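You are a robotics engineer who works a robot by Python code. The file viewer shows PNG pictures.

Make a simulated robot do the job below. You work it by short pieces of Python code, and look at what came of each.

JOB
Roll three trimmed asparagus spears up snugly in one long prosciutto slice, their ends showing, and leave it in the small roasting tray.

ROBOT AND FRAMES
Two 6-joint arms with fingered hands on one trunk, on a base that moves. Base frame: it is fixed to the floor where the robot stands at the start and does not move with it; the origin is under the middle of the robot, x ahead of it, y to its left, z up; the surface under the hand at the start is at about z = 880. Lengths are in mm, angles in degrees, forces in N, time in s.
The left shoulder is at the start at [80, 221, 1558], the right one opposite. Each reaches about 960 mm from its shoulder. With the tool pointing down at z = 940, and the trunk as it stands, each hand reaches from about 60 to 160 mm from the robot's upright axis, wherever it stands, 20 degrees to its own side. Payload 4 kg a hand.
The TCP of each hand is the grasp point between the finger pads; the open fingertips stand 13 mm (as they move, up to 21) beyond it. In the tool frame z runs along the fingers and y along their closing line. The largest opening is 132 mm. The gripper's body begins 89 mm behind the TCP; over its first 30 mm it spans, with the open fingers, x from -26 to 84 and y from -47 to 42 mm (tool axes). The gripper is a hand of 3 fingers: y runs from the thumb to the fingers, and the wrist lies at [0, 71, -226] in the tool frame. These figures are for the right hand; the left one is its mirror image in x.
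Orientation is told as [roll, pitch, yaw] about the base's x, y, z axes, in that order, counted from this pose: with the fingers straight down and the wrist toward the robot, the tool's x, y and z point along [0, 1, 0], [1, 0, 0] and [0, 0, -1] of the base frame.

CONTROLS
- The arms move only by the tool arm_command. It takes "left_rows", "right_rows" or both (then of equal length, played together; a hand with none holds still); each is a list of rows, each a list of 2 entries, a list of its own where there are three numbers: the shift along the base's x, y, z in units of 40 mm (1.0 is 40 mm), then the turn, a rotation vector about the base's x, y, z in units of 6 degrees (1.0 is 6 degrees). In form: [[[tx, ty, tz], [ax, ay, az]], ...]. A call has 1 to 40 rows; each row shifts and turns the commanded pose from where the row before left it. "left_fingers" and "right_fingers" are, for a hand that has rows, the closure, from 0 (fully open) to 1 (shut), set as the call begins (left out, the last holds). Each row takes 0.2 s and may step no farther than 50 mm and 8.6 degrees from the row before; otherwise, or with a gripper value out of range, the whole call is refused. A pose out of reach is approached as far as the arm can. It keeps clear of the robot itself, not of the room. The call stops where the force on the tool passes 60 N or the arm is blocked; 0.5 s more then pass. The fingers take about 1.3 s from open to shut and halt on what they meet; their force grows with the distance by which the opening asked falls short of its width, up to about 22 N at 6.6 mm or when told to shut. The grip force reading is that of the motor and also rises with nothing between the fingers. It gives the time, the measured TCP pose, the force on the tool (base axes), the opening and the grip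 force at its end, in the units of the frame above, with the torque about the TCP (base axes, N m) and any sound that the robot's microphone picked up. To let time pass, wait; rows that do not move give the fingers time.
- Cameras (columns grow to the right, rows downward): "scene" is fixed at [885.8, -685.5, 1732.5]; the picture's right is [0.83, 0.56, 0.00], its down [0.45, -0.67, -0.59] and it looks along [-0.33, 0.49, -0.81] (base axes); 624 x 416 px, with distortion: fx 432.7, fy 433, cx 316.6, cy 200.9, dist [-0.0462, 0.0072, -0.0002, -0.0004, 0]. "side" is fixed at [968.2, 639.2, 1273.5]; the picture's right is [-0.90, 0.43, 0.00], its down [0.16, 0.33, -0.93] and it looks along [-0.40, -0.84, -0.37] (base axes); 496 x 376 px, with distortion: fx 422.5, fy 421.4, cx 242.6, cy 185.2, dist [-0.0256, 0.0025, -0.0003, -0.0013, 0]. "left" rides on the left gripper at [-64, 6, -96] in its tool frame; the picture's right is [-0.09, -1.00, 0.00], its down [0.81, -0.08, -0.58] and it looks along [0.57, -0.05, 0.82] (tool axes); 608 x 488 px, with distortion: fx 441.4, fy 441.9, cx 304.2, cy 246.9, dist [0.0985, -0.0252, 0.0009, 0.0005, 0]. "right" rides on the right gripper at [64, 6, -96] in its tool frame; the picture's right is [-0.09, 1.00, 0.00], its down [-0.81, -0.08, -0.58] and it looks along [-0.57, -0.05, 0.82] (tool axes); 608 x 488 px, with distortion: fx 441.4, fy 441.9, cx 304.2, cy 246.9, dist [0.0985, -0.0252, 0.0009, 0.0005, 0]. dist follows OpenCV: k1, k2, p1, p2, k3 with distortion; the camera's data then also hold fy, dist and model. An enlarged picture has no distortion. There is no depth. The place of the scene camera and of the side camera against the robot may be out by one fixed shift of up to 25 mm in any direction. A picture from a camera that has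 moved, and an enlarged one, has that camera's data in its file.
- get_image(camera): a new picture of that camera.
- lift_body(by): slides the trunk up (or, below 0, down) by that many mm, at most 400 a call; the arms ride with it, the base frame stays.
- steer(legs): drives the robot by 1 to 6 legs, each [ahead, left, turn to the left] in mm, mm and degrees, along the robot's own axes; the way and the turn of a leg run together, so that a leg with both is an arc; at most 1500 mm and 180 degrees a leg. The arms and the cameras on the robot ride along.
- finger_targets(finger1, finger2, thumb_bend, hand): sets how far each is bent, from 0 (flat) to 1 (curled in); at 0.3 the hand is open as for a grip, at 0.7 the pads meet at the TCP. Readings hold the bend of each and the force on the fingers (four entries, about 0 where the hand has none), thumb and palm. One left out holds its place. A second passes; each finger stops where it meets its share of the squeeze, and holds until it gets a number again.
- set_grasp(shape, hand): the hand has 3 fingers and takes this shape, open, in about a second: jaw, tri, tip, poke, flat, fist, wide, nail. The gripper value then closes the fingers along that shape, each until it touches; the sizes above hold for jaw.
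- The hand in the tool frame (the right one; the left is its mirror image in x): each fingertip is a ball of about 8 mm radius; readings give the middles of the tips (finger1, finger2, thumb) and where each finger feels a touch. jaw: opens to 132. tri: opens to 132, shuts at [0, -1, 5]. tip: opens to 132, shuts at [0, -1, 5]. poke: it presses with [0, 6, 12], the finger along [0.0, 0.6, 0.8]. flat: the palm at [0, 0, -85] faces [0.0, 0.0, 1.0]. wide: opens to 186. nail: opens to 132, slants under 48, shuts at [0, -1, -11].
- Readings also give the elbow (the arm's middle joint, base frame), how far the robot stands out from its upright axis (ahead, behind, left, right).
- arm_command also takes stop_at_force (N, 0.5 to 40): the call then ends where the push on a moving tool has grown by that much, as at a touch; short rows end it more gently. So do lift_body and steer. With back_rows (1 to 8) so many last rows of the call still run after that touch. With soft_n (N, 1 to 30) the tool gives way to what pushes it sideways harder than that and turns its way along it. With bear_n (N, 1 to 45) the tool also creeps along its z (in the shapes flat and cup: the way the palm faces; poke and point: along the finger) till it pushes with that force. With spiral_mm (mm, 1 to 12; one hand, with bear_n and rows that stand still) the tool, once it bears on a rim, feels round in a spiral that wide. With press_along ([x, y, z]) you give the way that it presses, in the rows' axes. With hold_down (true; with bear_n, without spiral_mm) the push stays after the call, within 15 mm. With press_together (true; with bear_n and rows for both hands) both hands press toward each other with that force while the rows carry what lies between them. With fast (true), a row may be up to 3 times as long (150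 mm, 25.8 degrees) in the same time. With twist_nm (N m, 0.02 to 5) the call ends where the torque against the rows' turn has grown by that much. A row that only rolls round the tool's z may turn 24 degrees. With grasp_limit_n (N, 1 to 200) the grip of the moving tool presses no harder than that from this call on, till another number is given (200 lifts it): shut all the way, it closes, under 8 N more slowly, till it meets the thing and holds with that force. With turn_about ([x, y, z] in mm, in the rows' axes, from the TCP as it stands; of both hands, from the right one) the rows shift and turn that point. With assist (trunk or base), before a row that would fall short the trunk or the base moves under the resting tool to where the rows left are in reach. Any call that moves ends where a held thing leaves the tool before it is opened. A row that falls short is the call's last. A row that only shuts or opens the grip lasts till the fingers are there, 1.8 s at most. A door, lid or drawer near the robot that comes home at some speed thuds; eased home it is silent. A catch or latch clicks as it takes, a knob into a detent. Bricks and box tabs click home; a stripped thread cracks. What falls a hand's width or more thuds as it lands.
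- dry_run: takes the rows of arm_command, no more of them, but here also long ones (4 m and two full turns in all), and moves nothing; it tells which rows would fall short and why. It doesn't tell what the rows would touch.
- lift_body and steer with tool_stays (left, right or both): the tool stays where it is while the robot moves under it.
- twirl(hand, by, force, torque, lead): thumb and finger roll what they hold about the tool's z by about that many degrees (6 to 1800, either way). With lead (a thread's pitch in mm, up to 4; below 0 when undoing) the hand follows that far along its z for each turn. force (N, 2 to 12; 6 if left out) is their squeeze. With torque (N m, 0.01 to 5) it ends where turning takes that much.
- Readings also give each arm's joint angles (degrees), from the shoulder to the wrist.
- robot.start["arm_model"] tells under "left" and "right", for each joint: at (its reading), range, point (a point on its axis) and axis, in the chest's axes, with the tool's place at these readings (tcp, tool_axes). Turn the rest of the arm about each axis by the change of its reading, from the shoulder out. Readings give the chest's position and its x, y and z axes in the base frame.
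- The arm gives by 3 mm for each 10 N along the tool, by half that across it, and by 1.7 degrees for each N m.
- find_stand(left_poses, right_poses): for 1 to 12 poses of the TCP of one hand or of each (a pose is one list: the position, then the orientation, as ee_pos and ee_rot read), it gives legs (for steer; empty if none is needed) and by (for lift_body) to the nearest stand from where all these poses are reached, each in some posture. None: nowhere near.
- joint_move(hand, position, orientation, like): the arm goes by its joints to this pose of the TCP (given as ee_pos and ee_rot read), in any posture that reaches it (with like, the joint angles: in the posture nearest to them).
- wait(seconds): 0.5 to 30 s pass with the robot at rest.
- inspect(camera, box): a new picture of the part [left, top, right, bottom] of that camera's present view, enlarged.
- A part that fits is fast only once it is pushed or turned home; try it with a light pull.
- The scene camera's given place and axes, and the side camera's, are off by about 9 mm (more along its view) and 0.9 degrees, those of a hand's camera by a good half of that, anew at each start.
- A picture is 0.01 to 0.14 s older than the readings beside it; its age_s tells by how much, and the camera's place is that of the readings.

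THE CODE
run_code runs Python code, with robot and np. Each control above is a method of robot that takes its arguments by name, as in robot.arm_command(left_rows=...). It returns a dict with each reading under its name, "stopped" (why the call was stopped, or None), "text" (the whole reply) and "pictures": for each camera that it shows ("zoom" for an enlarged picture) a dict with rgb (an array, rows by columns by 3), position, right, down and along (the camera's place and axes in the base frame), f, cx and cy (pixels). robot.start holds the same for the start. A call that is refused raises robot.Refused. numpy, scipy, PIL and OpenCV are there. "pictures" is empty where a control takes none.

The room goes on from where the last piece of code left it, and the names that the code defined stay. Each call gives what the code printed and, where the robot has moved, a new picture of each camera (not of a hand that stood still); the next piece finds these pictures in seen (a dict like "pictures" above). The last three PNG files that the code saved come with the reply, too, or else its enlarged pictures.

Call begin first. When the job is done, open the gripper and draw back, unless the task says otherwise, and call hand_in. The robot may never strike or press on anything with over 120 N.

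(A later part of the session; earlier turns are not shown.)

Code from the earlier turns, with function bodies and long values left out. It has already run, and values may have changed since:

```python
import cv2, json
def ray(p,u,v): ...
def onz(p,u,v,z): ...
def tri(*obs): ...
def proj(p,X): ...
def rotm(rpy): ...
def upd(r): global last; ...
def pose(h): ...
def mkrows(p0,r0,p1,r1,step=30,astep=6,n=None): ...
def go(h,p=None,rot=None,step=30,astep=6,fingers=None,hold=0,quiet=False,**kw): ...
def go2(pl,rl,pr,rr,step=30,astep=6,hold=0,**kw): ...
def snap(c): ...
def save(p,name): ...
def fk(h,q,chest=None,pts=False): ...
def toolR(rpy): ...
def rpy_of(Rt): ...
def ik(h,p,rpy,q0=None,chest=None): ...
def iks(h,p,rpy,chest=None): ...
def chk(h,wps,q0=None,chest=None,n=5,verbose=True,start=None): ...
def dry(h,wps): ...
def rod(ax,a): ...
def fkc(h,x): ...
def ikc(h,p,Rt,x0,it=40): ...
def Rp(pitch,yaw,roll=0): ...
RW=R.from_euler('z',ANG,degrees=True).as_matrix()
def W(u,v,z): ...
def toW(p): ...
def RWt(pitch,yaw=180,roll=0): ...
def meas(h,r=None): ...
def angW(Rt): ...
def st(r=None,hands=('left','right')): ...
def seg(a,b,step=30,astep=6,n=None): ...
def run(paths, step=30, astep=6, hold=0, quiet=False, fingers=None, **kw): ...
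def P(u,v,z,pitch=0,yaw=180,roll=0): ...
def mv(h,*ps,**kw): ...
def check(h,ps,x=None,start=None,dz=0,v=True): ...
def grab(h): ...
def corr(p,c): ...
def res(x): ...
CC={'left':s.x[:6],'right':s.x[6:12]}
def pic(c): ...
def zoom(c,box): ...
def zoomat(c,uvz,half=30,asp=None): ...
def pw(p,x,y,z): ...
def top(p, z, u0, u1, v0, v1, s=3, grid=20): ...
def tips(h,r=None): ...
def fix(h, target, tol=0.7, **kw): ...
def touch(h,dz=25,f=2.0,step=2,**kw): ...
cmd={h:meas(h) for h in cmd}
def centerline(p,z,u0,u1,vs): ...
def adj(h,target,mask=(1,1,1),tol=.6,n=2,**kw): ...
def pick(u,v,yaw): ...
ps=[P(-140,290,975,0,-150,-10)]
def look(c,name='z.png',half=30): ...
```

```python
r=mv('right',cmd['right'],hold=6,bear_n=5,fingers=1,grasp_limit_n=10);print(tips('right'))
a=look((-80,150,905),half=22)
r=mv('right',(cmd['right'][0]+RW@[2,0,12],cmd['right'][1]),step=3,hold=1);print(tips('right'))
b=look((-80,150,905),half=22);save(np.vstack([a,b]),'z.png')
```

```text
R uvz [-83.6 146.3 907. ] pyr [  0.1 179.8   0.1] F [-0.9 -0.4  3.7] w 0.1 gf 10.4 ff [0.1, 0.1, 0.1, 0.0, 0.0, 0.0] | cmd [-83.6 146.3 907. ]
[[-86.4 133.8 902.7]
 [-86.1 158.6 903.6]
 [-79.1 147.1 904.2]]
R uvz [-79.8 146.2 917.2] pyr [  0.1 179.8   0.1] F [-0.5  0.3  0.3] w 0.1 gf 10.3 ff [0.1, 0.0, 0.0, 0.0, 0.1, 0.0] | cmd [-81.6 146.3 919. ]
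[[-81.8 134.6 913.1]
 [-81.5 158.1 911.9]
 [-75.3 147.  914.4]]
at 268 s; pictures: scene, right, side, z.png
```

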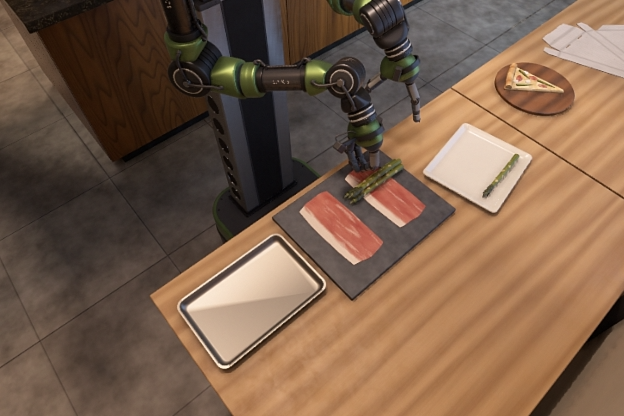

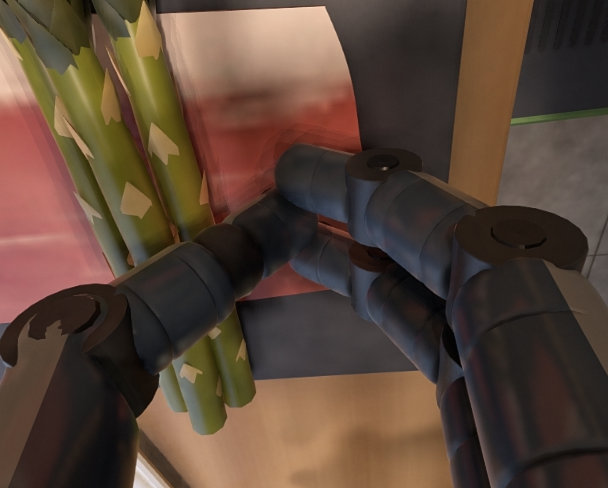

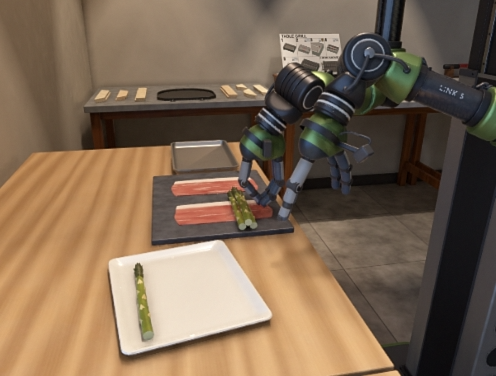

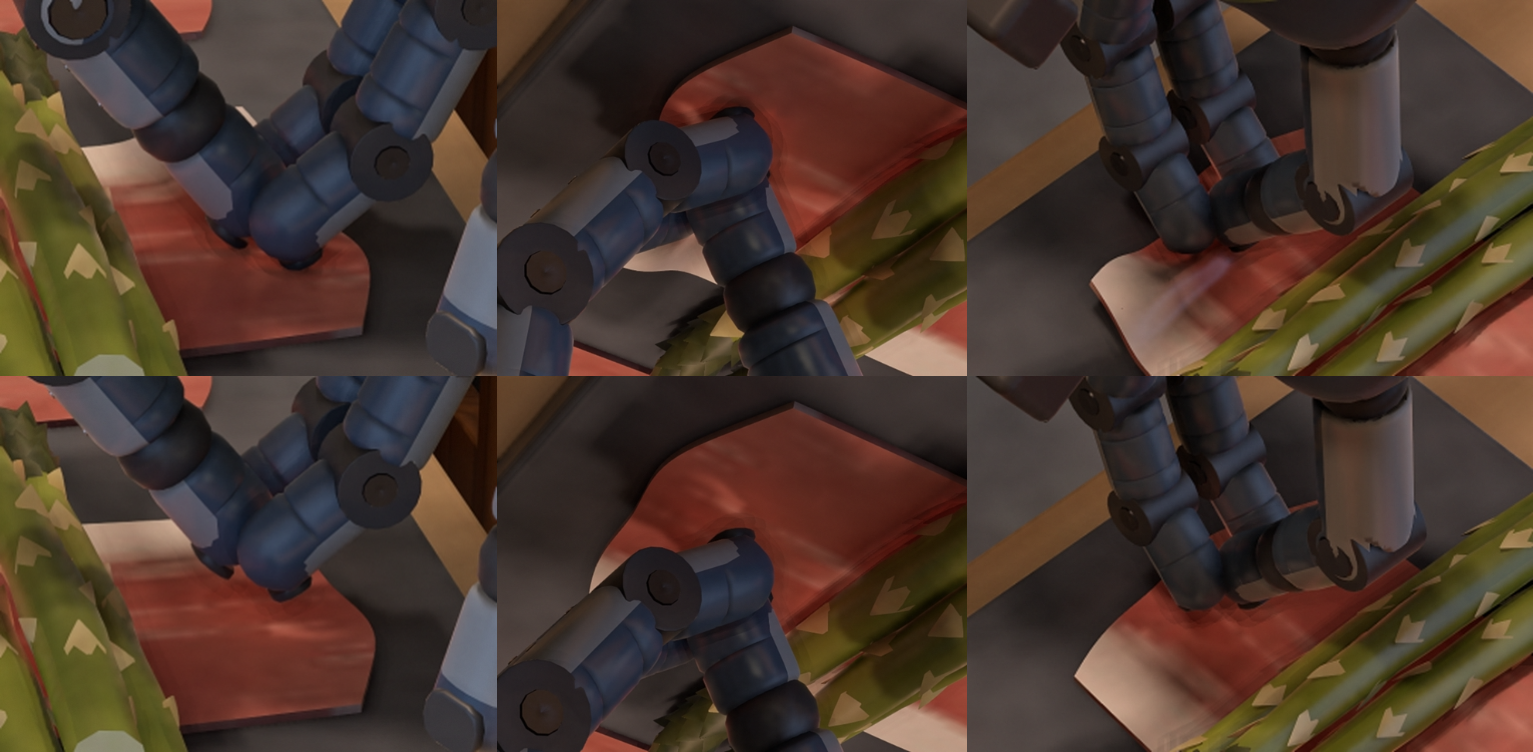

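```python
def edge_u(p,z=893.5,vs=(105,115,180),u0=-125,u1=-45):
    out=[]
    for v in vs:
        us=np.arange(u0,u1,.25);px=proj(p,[W(u,v,z) for u in us])
        c=cv2.remap(np.ascontiguousarray(p['rgb']),px[:,0].astype(np.float32)[None],px[:,1].astype(np.float32)[None],cv2.INTER_LINEAR)[0].astype(float)
        m=(c[:,0]-c[:,2])>18;m[us<-119]=False
        out.append(float(us[np.argmax(m)]) if m.any() else None)
    return out
ims=[]
for F in (2,7):
    mv('right',P(-90,146,914,0,180),step=5,hold=1,quiet=True);adj('right',P(-90,146,912))
    mv('right',cmd['right'],hold=6,bear_n=F)
    r=mv('right',(cmd['right'][0]+RW@[14,0,0],cmd['right'][1]),step=2,bear_n=F,hold=1)
    ims.append(look((-80,150,905),half=22))
    mv('right',(cmd['right'][0]+[0,0,10],cmd['right'][1]),step=4,quiet=True,hold=1)
    print(edge_u(pic('right')))
save(np.vstack(ims),'z.png')
```

```text
R uvz [-91.2 146.4 907.5] pyr [  0.1 179.8   0.1] F [ 0.4 -0.3 -0.6] w 0.1 gf 9.9 ff [0.0, 0.0, 0.1, 0.1, 0.0, 0.0] | cmd [-91.2 146.4 907.5]
R uvz [-77.  146.4 906.8] pyr [  0.2 179.8   0.1] F [-1.8 -1.2  3.8] w 0.1 gf 10.3 ff [0.1, 0.0, 0.0, 0.0, 0.0, 0.1] | cmd [-77.  146.4 906.8]
[-92.5, -95.5, -74.0]
R uvz [-92.5 145.3 905.6] pyr [  -0.5 -179.9   -0.1] F [-1.4 -1.5  7.1] w 0.1 gf 10.2 ff [0.1, 0.1, 0.0, 0.0, 0.1, 0.0] | cmd [-92.5 145.3 905.6]
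R uvz [-78.4 146.7 907. ] pyr [  -0.2 -179.9   -0.1] F [-3.5  0.4  8.5] w 0.1 gf 9.7 ff [0.0, 0.1, 0.0, 0.0, 0.0, 0.0] | cmd [-78.4 146.7 907. ]
[-91.75, -84.0, -77.0]
at 281 s; pictures: scene, right, side, z.png
```

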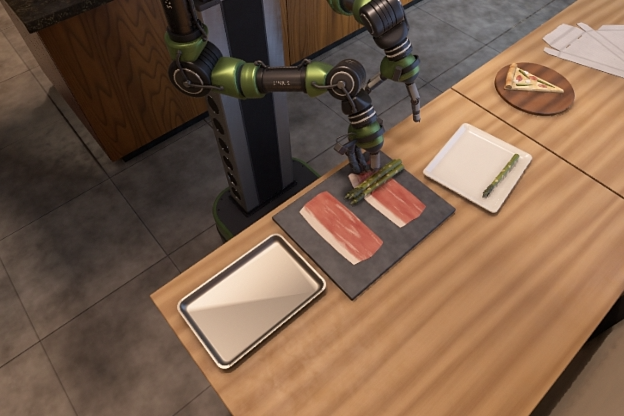

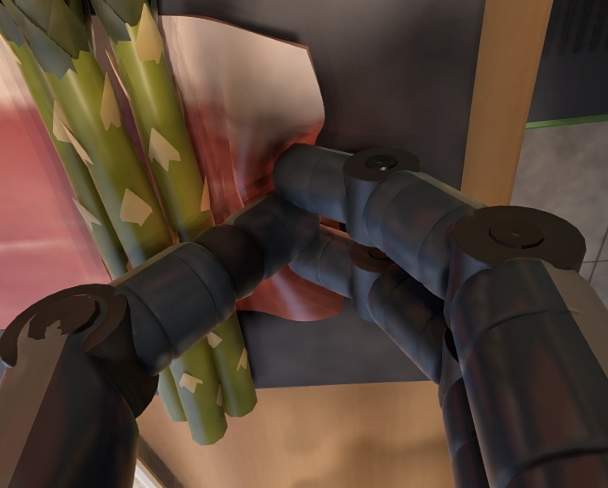

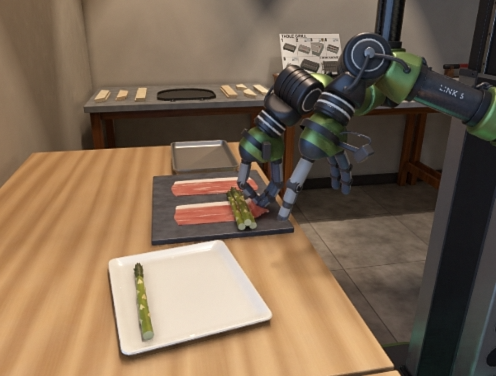

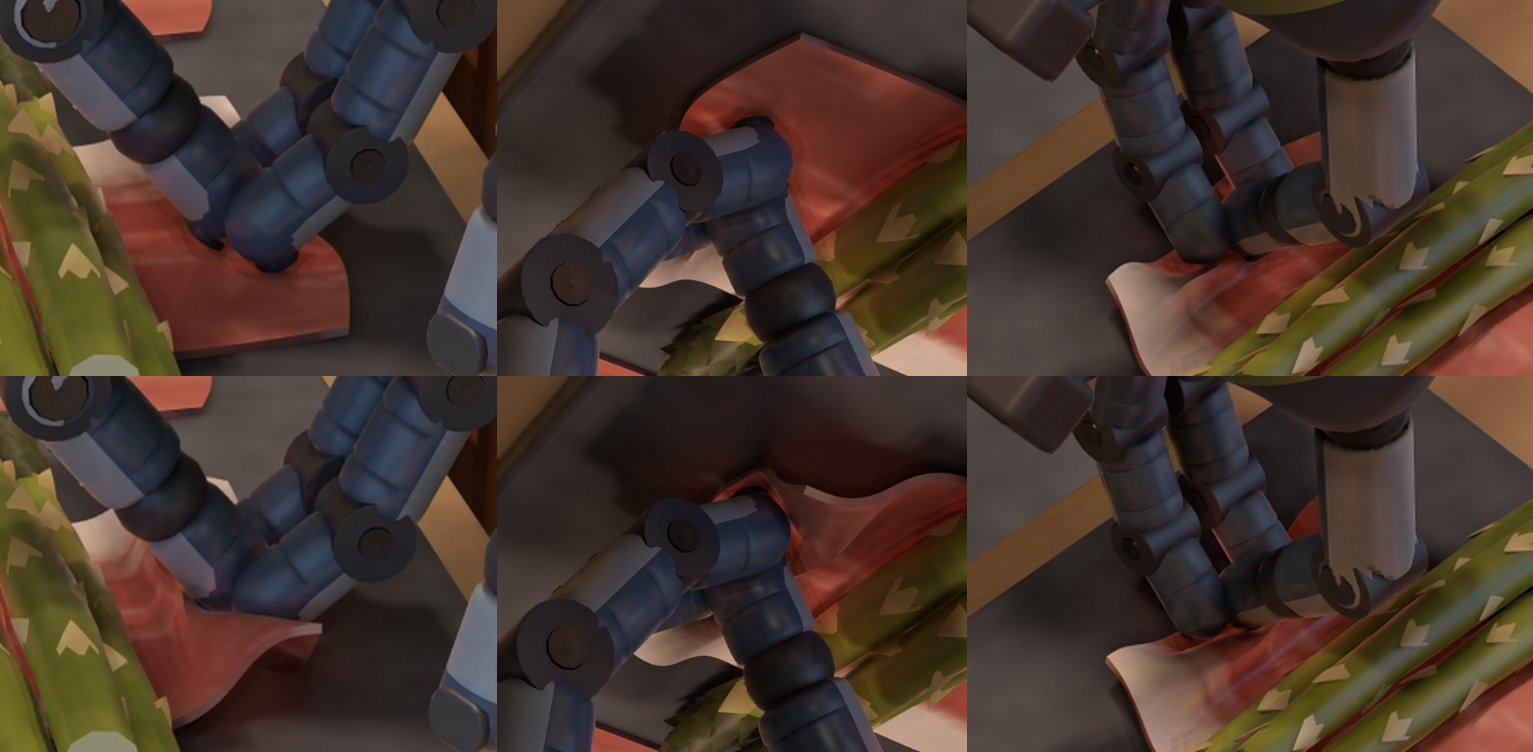

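```python
a=look((-75,150,905),half=22)
mv('right',(cmd['right'][0]+[0,0,15],cmd['right'][1]),step=4,hold=1)
b=look((-75,150,905),half=22)
upd(robot.wait(seconds=3))
c=look((-75,150,905),half=22)
save(np.vstack([a,b,c]),'z.png')
```

```text
R uvz [-78.4 145.  928.3] pyr [  -0.2 -179.9   -0.1] F [-0.5 -0.3  1.1] w 0.1 gf 9.7 ff [0.0, 0.1, 0.0, 0.0, 0.1, 0.1] | cmd [-78.4 146.7 932. ]
at 285 s; pictures: scene, right, side, z.png
```

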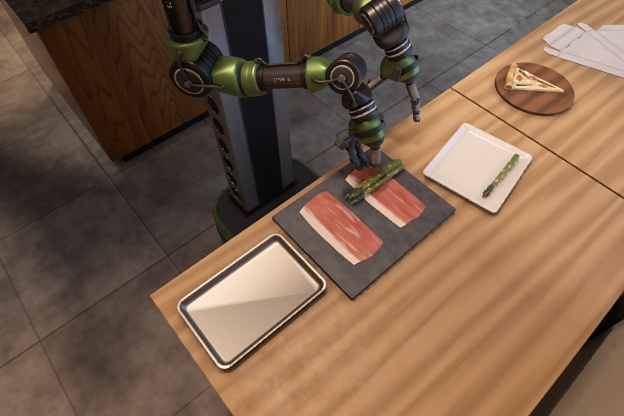

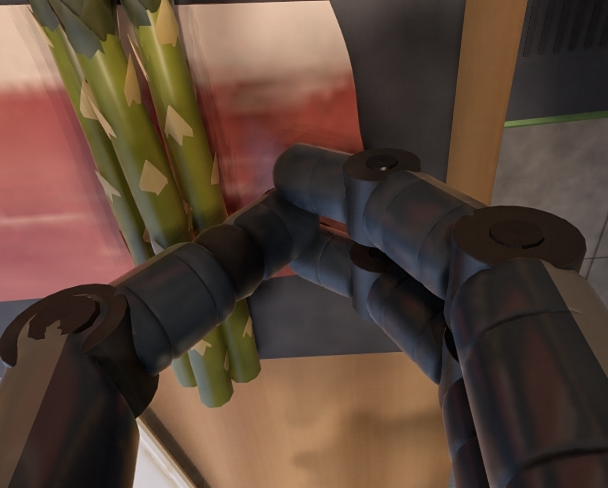

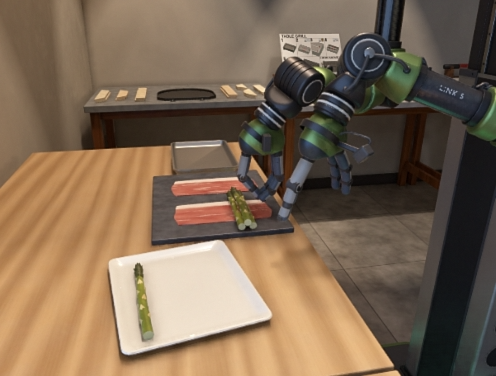

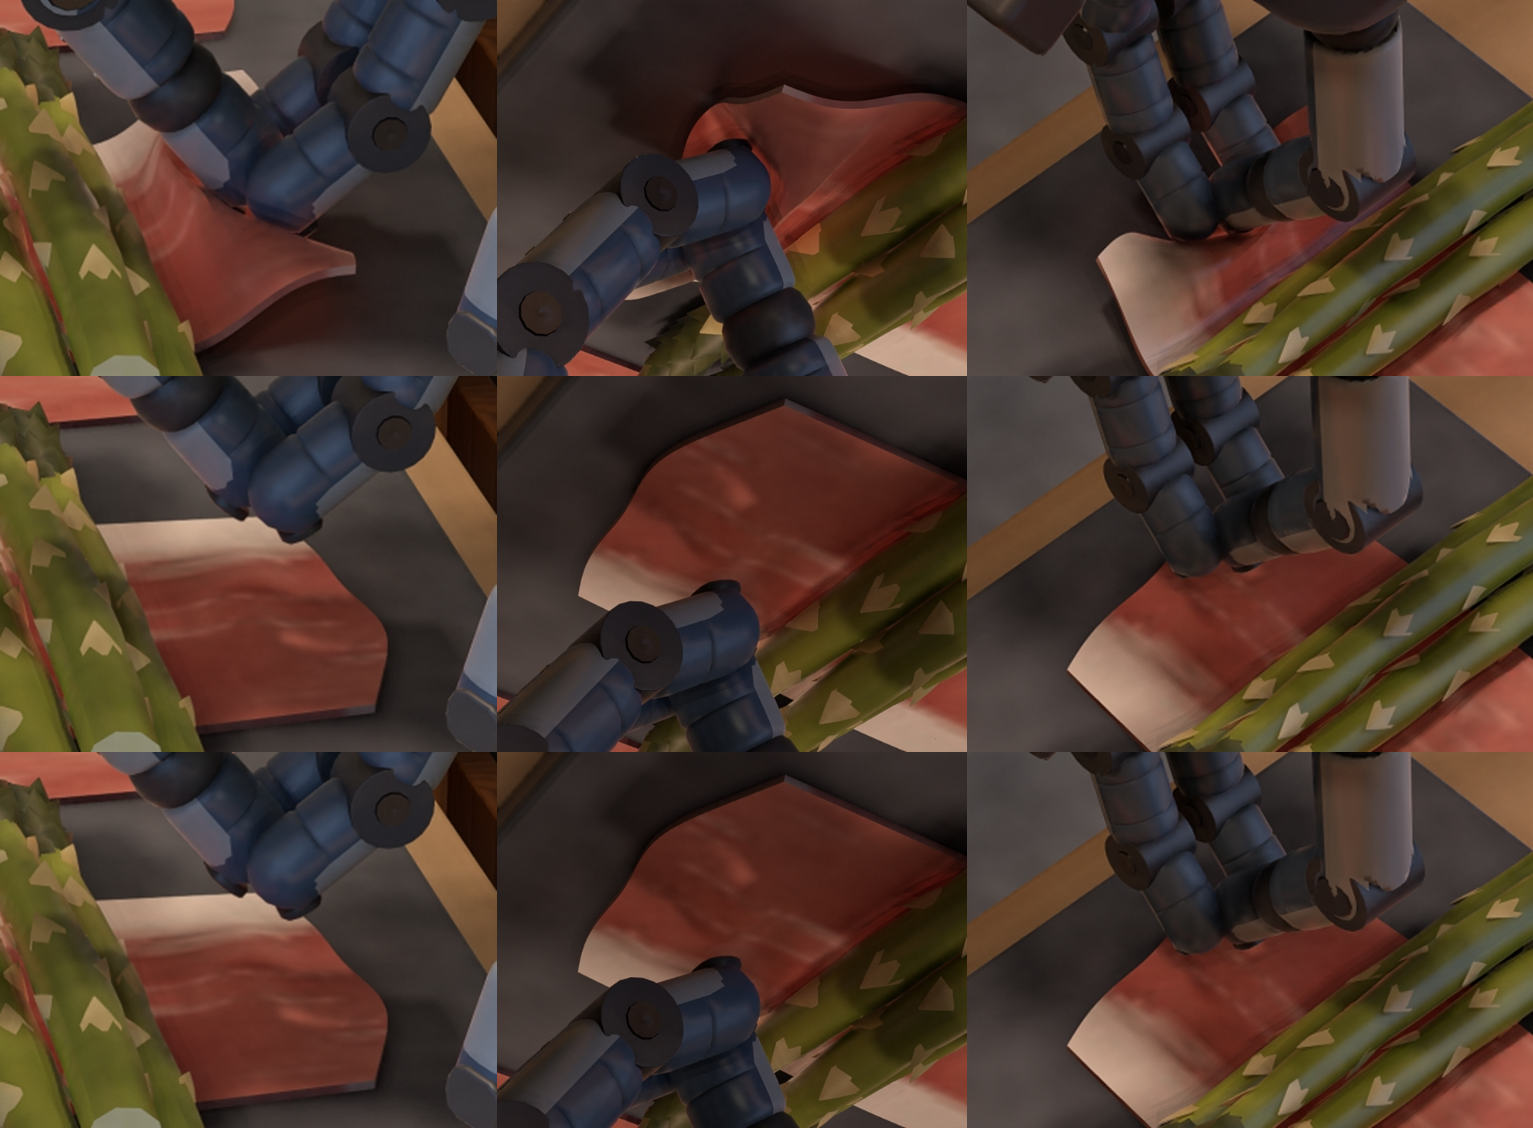

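```python
mv('right',P(-75,144,914,0,180),step=5,hold=1,quiet=True);adj('right',P(-75,144,912))
mv('right',cmd['right'],hold=6,bear_n=7)
r=mv('right',(cmd['right'][0]+RW@[-37,0,0],cmd['right'][1]),step=2,bear_n=7,hold=1)
mv('right',(cmd['right'][0]+[0,0,25],cmd['right'][1]),step=4,quiet=True,hold=1)
mv('right',P(-100,110,965,0,180),fingers=0,hold=3)
look((-105,150,900),half=30)
pr=pic('right');save(top(pr,893.5,-170,80,40,250,s=4),'t.png')
```

```text
R uvz [-75.1 144.4 905.7] pyr [  -0.3 -179.8   -0.2] F [-1.7  0.3  6.1] w 0.1 gf 9.6 ff [0.0, 0.1, 0.0, 0.0, 0.0, 0.0] | cmd [-75.1 144.4 905.7]
R uvz [-109.6  144.4  906.8] pyr [  -0.3 -179.8    0.3] F [ 4.5 -0.6  6.2] w 0.1 gf 10.1 ff [0.0, 0.0, 0.0, 0.1, 0.1, 0.1] | cmd [-109.6  144.4  906.8]
R uvz [-102.6  109.1  959.9] pyr [  0.  179.6  -0. ] F [-0.3  0.2 -0.3] w 132.0 gf 0.1 ff [0.0, 0.1, 0.1, 0.0, 0.0, 0.1] | cmd [-100.  110.  965.]
at 296 s; pictures: scene, right, side, z.png, t.png
```

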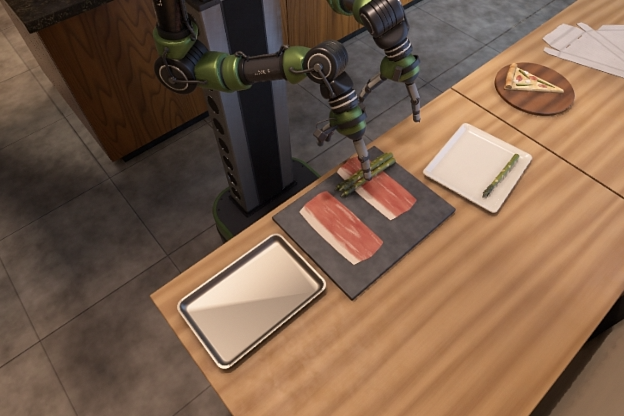

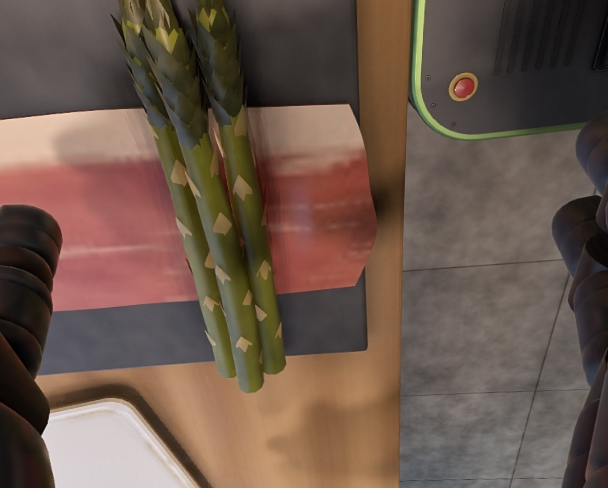

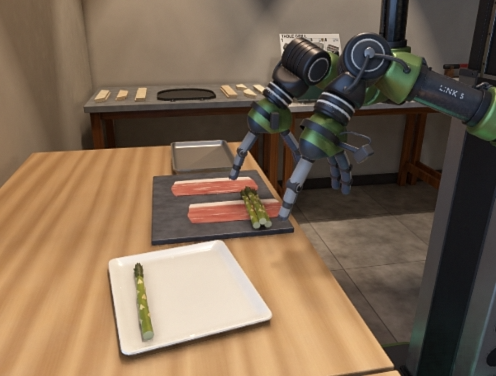

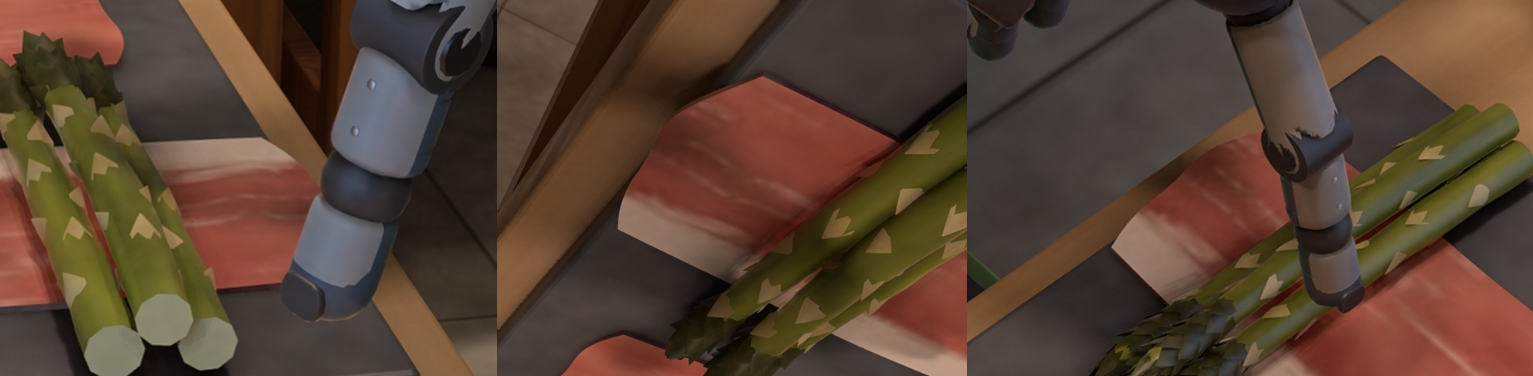

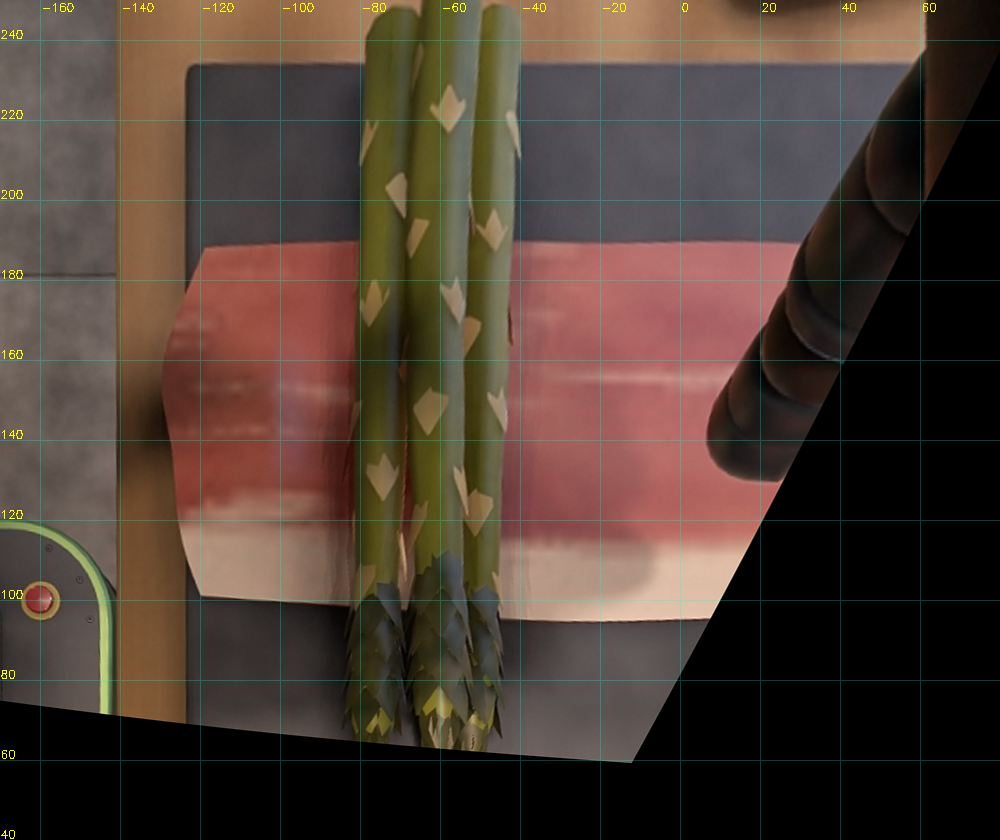

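```python
ps=[P(-190,300,985,0,-140,-10)]
if check('left',ps)[1]<1: mv('left',ps[0],quiet=True)
mv('right',P(-101,144,930,0,180),fingers=1,hold=5,quiet=True)
mv('right',P(-101,144,916,0,180),step=5,hold=1,quiet=True);adj('right',P(-101,144,912))
mv('right',cmd['right'],hold=6,bear_n=8)
r=mv('right',(cmd['right'][0]+RW@[-18,0,0],cmd['right'][1]),step=2,bear_n=8,hold=1)
mv('right',(cmd['right'][0]+[0,0,25],cmd['right'][1]),step=4,quiet=True,hold=1)
mv('right',P(-110,110,965,0,180),fingers=0,hold=3);adj('right',P(-110,110,965))
look((-115,150,900),half=30)
pr=pic('right');save(top(pr,893.5,-170,80,40,250,s=4),'t.png')
```

```text
left [-190.  300.  985.] [   0. -140.  -10.] q [ -27.7  -25.7  135.5  -28.1  -89.5 -114.4] err 0.1
R uvz [-100.2  143.   906.5] pyr [ -0.2 179.8  -0. ] F [-1.4 -0.9  7.7] w 27.3 gf 9.8 ff [7.0, 0.5, 0.0, 0.0, 8.6, 0.0] | cmd [-100.2  143.   906.5]
  > right_touch: [[11.3, -1.2, 3.9], [-12.3, 0.3, 4.2], [0.9, -28.2, 4.9]]
R uvz [-114.3  143.4  905.9] pyr [ -0.4 179.8   0.1] F [ 3.6 -0.3  7.4] w 27.7 gf 10.1 ff [9.1, 0.3, 0.0, 0.0, 11.1, 0.1] | cmd [-114.3  143.4  905.9]
  > right_touch: [[10.7, -2.3, 4.2], -, [0.9, -29.0, 3.5]]
R uvz [-116.   143.4  908.7] pyr [  0.1 179.7  -0.1] F [-0.1 -1.1  1.7] w 25.6 gf 10.0 ff [6.9, 1.2, 0.1, 0.0, 8.3, 0.1] | cmd [-116.   143.4  908.7]
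STOPPED stopped in row 3 (right hand): the held thing left the tool; the commanded pose is now the measured one
  > right_touch: [[10.6, -0.3, 4.9], [-11.7, 1.6, 5.1], [1.9, -28.0, 4.3]]
  > stopped in row 3 (right hand): the held thing left the tool; the commanded pose is now the measured one
R uvz [-110.8  108.9  962.9] pyr [   0.1 -179.8    0.1] F [-0.1 -0.3 -0.6] w 131.3 gf 0.1 ff [0.0, 0.0, 0.0, 0.0, 0.0, 0.0] | cmd [-110.  110.  965.]
at 310 s; pictures: scene, right, left, side, z.png, t.png
```

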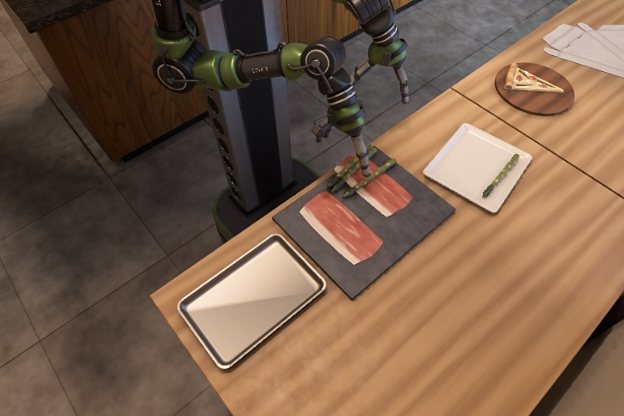

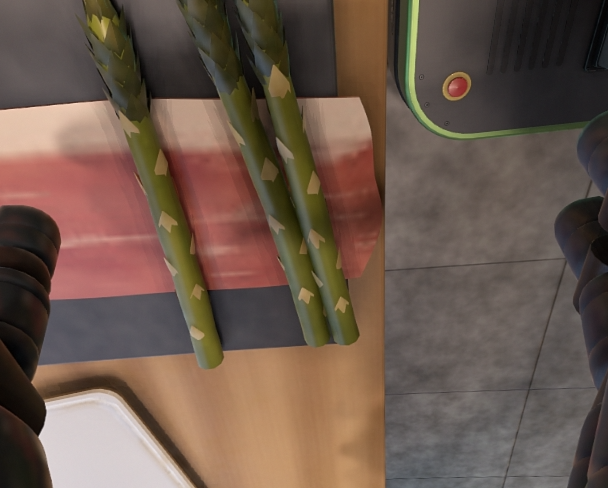

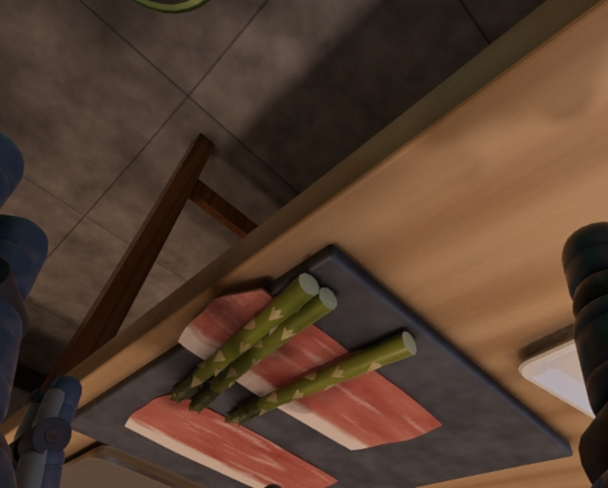

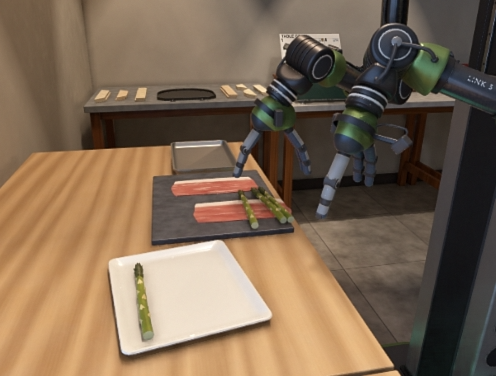

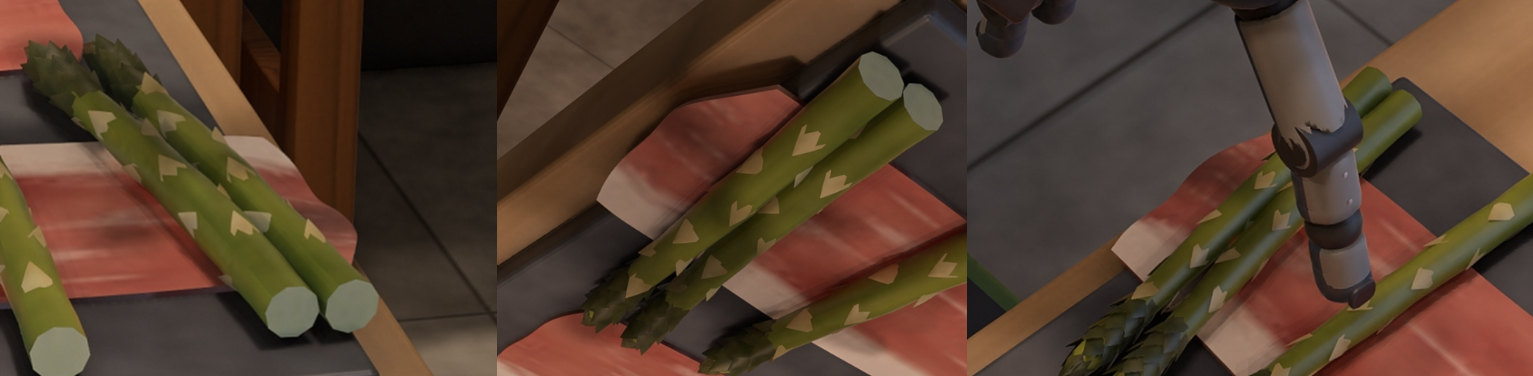

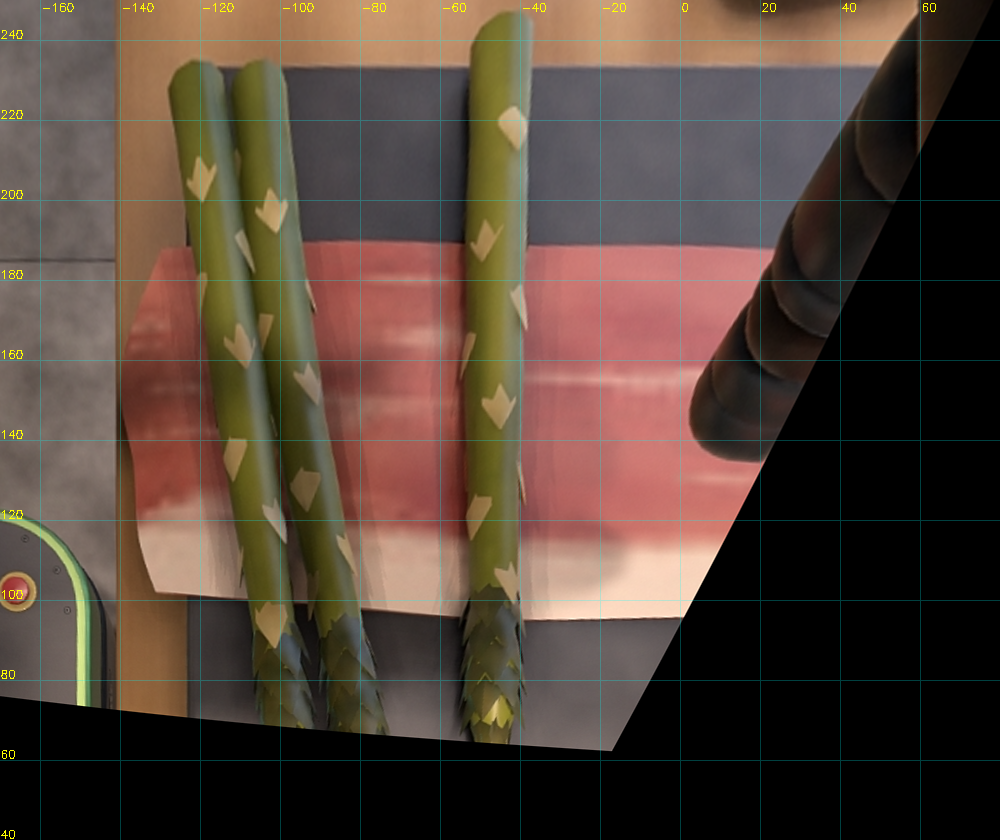

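```python
mv('right',P(-85,95,990,0,180,-15),hold=1)
pr=corr(grab('right'),CC['right']);save(top(pr,900,-170,80,30,250,s=4),'t.png')
for o in centerline(pr,900,-135,-20,range(110,230,15)): print(o[0],[(a,float(b)) for a,b in o[1]])
```

```text
R uvz [-86.2  94.8 991.7] pyr [  -0.  -179.6  -15. ] F [ 0.6 -0.5  0.4] w 131.9 gf 0.0 ff [0.0, 0.1, 0.0, 0.1, 0.0, 0.0] | cmd [-85.  95. 990.]
110 [(-105.1, 12.0), (-91.5, 8.25), (-49.2, 11.25)]
125 [(-107.2, 11.75), (-90.4, 6.5), (-49.0, 10.75)]
140 [(-102.9, 25.5), (-49.0, 11.25)]
155 [(-115.0, 6.75), (-101.2, 10.25), (-50.5, 8.75)]
170 [(-116.1, 7.0), (-104.0, 9.75), (-50.9, 8.0)]
185 [(-118.6, 8.0), (-106.0, 9.25), (-48.9, 6.0)]
200 [(-120.8, 8.25), (-108.0, 9.75), (-50.2, 10.75)]
215 [(-122.8, 8.25), (-110.1, 11.5), (-50.0, 10.25)]
at 312 s; pictures: scene, right, side, t.png
```

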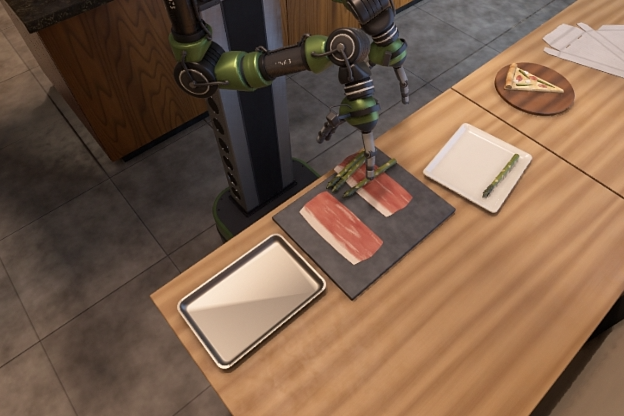

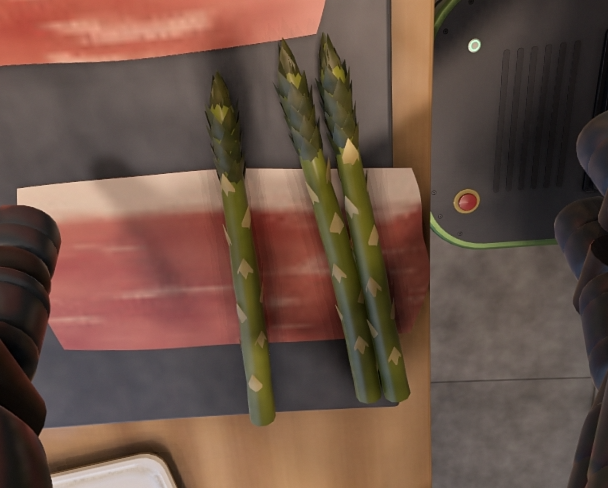

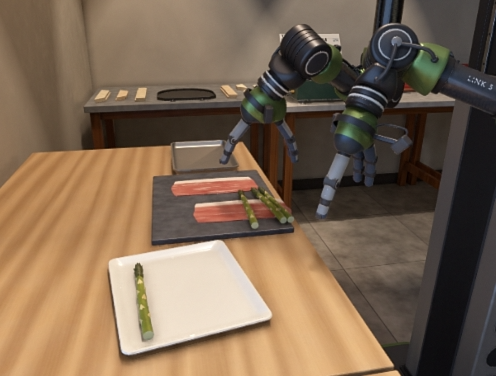

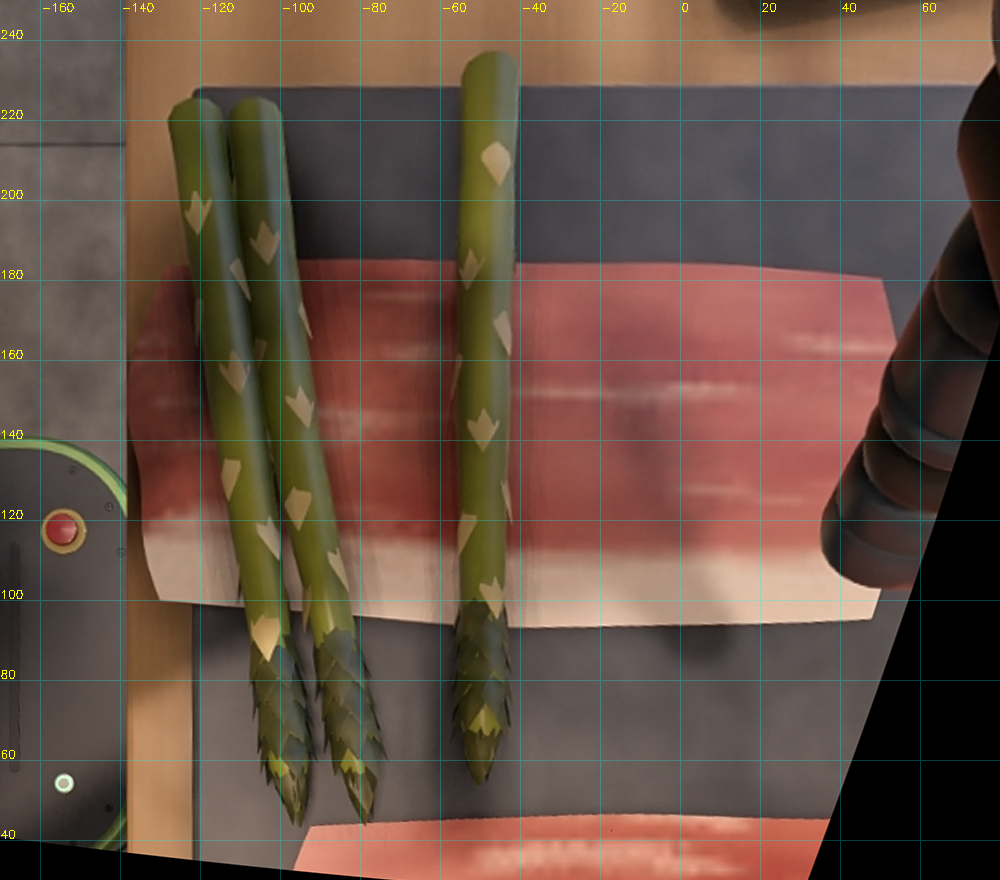

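```python
mv('right',P(-85,-20,990,0,178),fingers=.66,quiet=True)
mv('left',P(-100,230,975,0,-170),fingers=.8,quiet=True,hold=4)
mv('left',P(-50,144,950,0,180),quiet=True);mv('left',P(-50,144,925,0,180),step=8,hold=1,quiet=True);adj('left',P(-50,144,925));st(hands=['left'])
pl=pic('left');save(top(pl,900,-140,20,40,220,s=4),'t.png');print(tips('left'))
```

```text
L uvz [-52.3 144.5 924.5] pyr [ -0.7 179.7  -0. ] F [ 0.3 -0.4 -0.4] w 26.3 gf 0.1 ff [0.0, 0.0, 0.1, 0.0, 0.0, 0.0] | cmd [-50. 144. 925.]
[[-73.3 156.3 919. ]
 [-73.6 132.  919.1]
 [-30.1 144.1 920.5]]
at 320 s; pictures: scene, right, left, side, t.png
```

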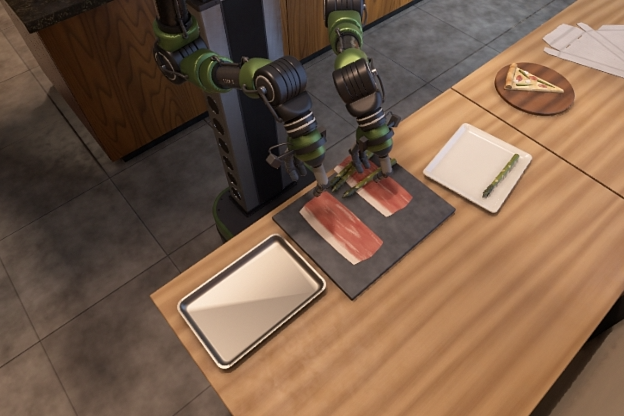

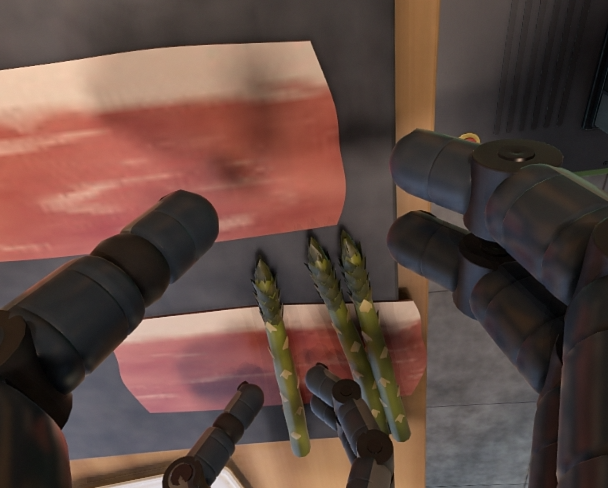

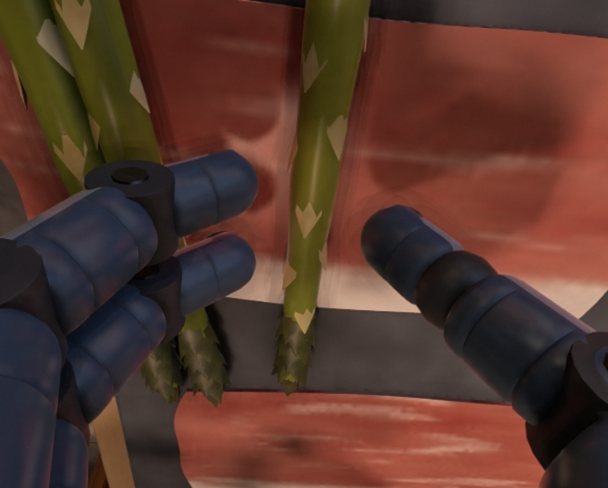

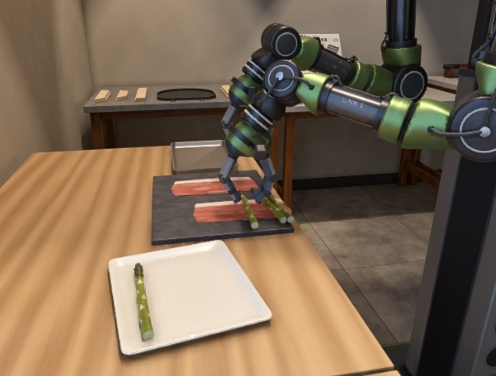

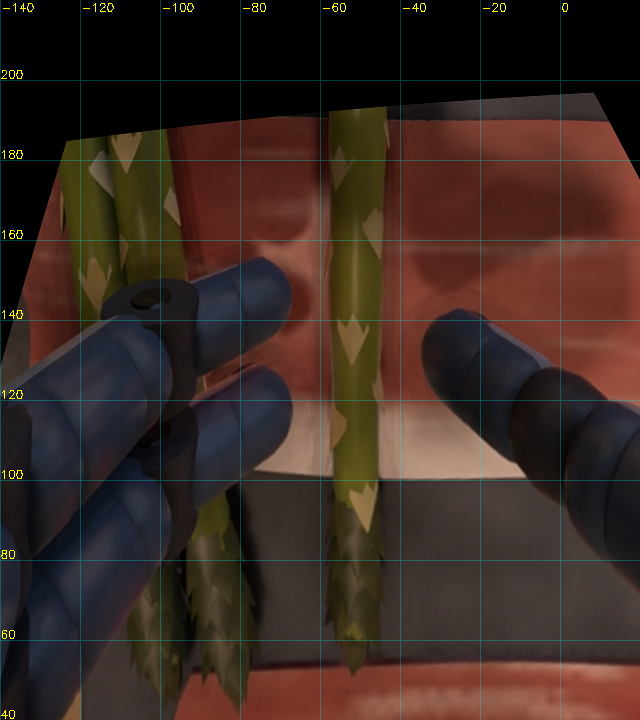

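```python
mv('left',P(-48,144,922,0,180),fingers=.845,hold=4)
mv('left',P(-48,144,909,0,180),step=3,stop_at_force=3,hold=1)
mv('left',cmd['left'],hold=4,bear_n=2)
r=mv('left',cmd['left'],hold=6,fingers=1,grasp_limit_n=4)
save(zoomat('side',(-60,170,905),35),'z.png')
r=mv('left',(cmd['left'][0]+[0,0,40],cmd['left'][1]),step=4,hold=1)
if 8<r['left_width']<15: mv('left',P(-20,300,965,0,-175),step=20)
```

```text
L uvz [-48.2 144.3 922.8] pyr [ -0.7 179.7  -0. ] F [-0.4  0.3 -0.2] w 19.3 gf 0.0 ff [0.0, 0.0, 0.0, 0.1, 0.0, 0.1] | cmd [-48. 144. 922.]
L uvz [-47.7 144.  909. ] pyr [ -0.7 179.7  -0. ] F [-0.1 -0.1 -0.3] w 19.1 gf 0.1 ff [0.0, 0.0, 0.0, 0.1, 0.0, 0.1] | cmd [-48. 144. 909.]
L uvz [-48.3 143.2 907.6] pyr [ -0.8 179.7  -0. ] F [-0.3 -0.1  1.7] w 21.7 gf 0.0 ff [0.1, 0.1, 0.1, 0.0, 0.1, 0.0] | cmd [-48.3 143.2 907.6]
L uvz [-49.5 143.2 907.3] pyr [ -0.7 179.8  -0.1] F [-0.7  0.4  3.7] w 6.0 gf 3.4 ff [3.1, 3.0, 0.0, 0.0, 6.2, 0.0] | cmd [-48.3 143.2 907.6]
  > left_touch: [[-11.2, 7.2, 6.8], [12.5, 7.6, 6.0], [-0.4, -5.9, 4.3]]
L uvz [-49.  143.5 947.4] pyr [ -0.7 179.8  -0. ] F [-0.7  0.3 -0.4] w 6.3 gf 4.4 ff [3.2, 2.9, 0.0, 0.0, 6.1, 0.0] | cmd [-48.3 143.2 947.6]
  > left_touch: [[-11.1, 7.0, 6.1], [12.3, 7.6, 5.9], [-0.1, -6.1, 4.8]]
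at 328 s; pictures: scene, left, side, z.png
```

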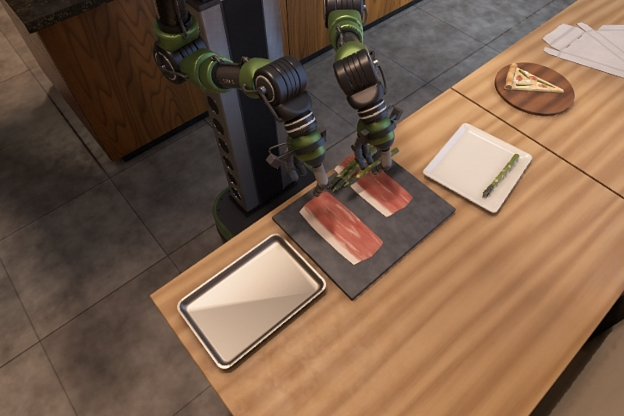

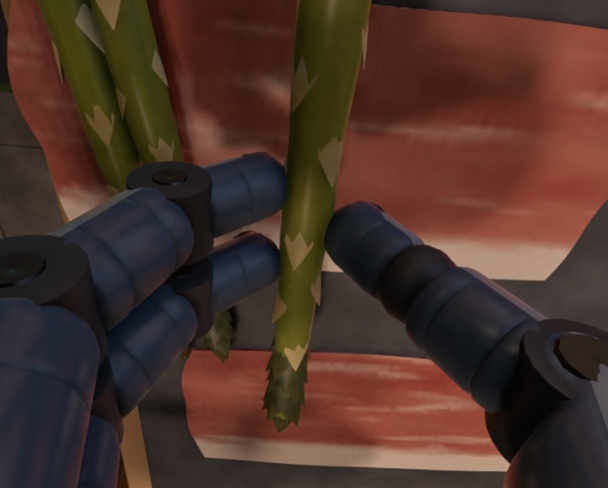

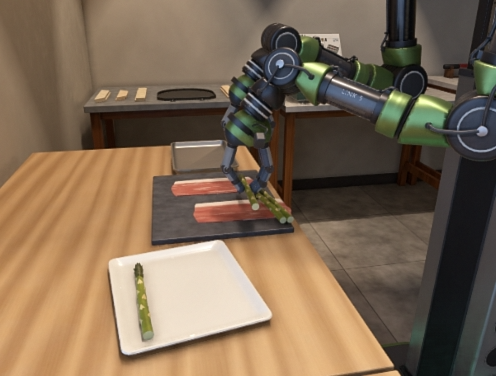

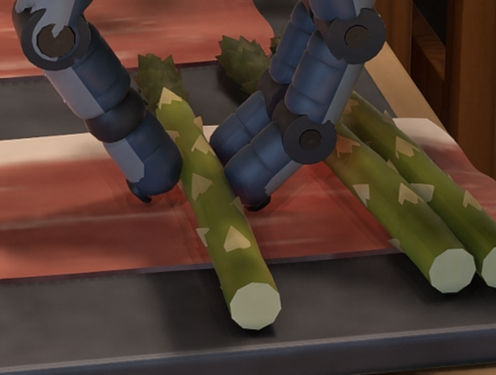

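```python
mv('left',P(-20,310,965,0,-173),step=20)
ps=[P(-102.5,137,955,0,188),P(-102.5,137,925,0,188)]
if check('right',ps)[1]<1:
    mv('right',ps[0],fingers=.7,quiet=True,hold=2);mv('right',ps[1],step=8,hold=1,quiet=True);adj('right',ps[1]);st(hands=['right']);print(tips('right'))
    pr=pic('right');save(top(pr,900,-160,-20,60,250,s=4),'t.png')
```

```text
L uvz [-21.2 311.2 963.5] pyr [   0.3 -173.3   -0.4] F [ 0.8 -0.1  0.7] w 6.3 gf 4.1 ff [3.2, 3.0, 0.1, 0.0, 6.2, 0.1] | cmd [-20. 310. 965.]
  > left_touch: [[-10.4, 7.2, 5.5], [12.0, 8.0, 6.2], [-0.3, -5.8, 4.4]]
right [-102.5  137.   955. ] [   0. -172.   -0.] q [ -35.2   -9.7  117.6  -17.9  -72.1 -152.9] err 0.0
right [-102.5  137.   925. ] [   0. -172.   -0.] q [ -35.2  -10.4  113.2  -18.5  -67.2 -151.2] err 0.0
R uvz [-102.9  137.   924.6] pyr [  -0.3 -171.9    0. ] F [-0.6  0.3  0.3] w 40.6 gf 0.1 ff [0.1, 0.0, 0.0, 0.1, 0.1, 0.0] | cmd [-102.5  137.   925. ]
  > left_touch: [[-10.9, 7.5, 6.0], [11.9, 7.7, 6.2], [-0.3, -6.7, 5.0]]
[[-128.1  122.   919.1]
 [-132.2  144.6  919.1]
 [ -74.3  141.6  920.2]]
at 334 s; pictures: scene, right, left, side, t.png
```

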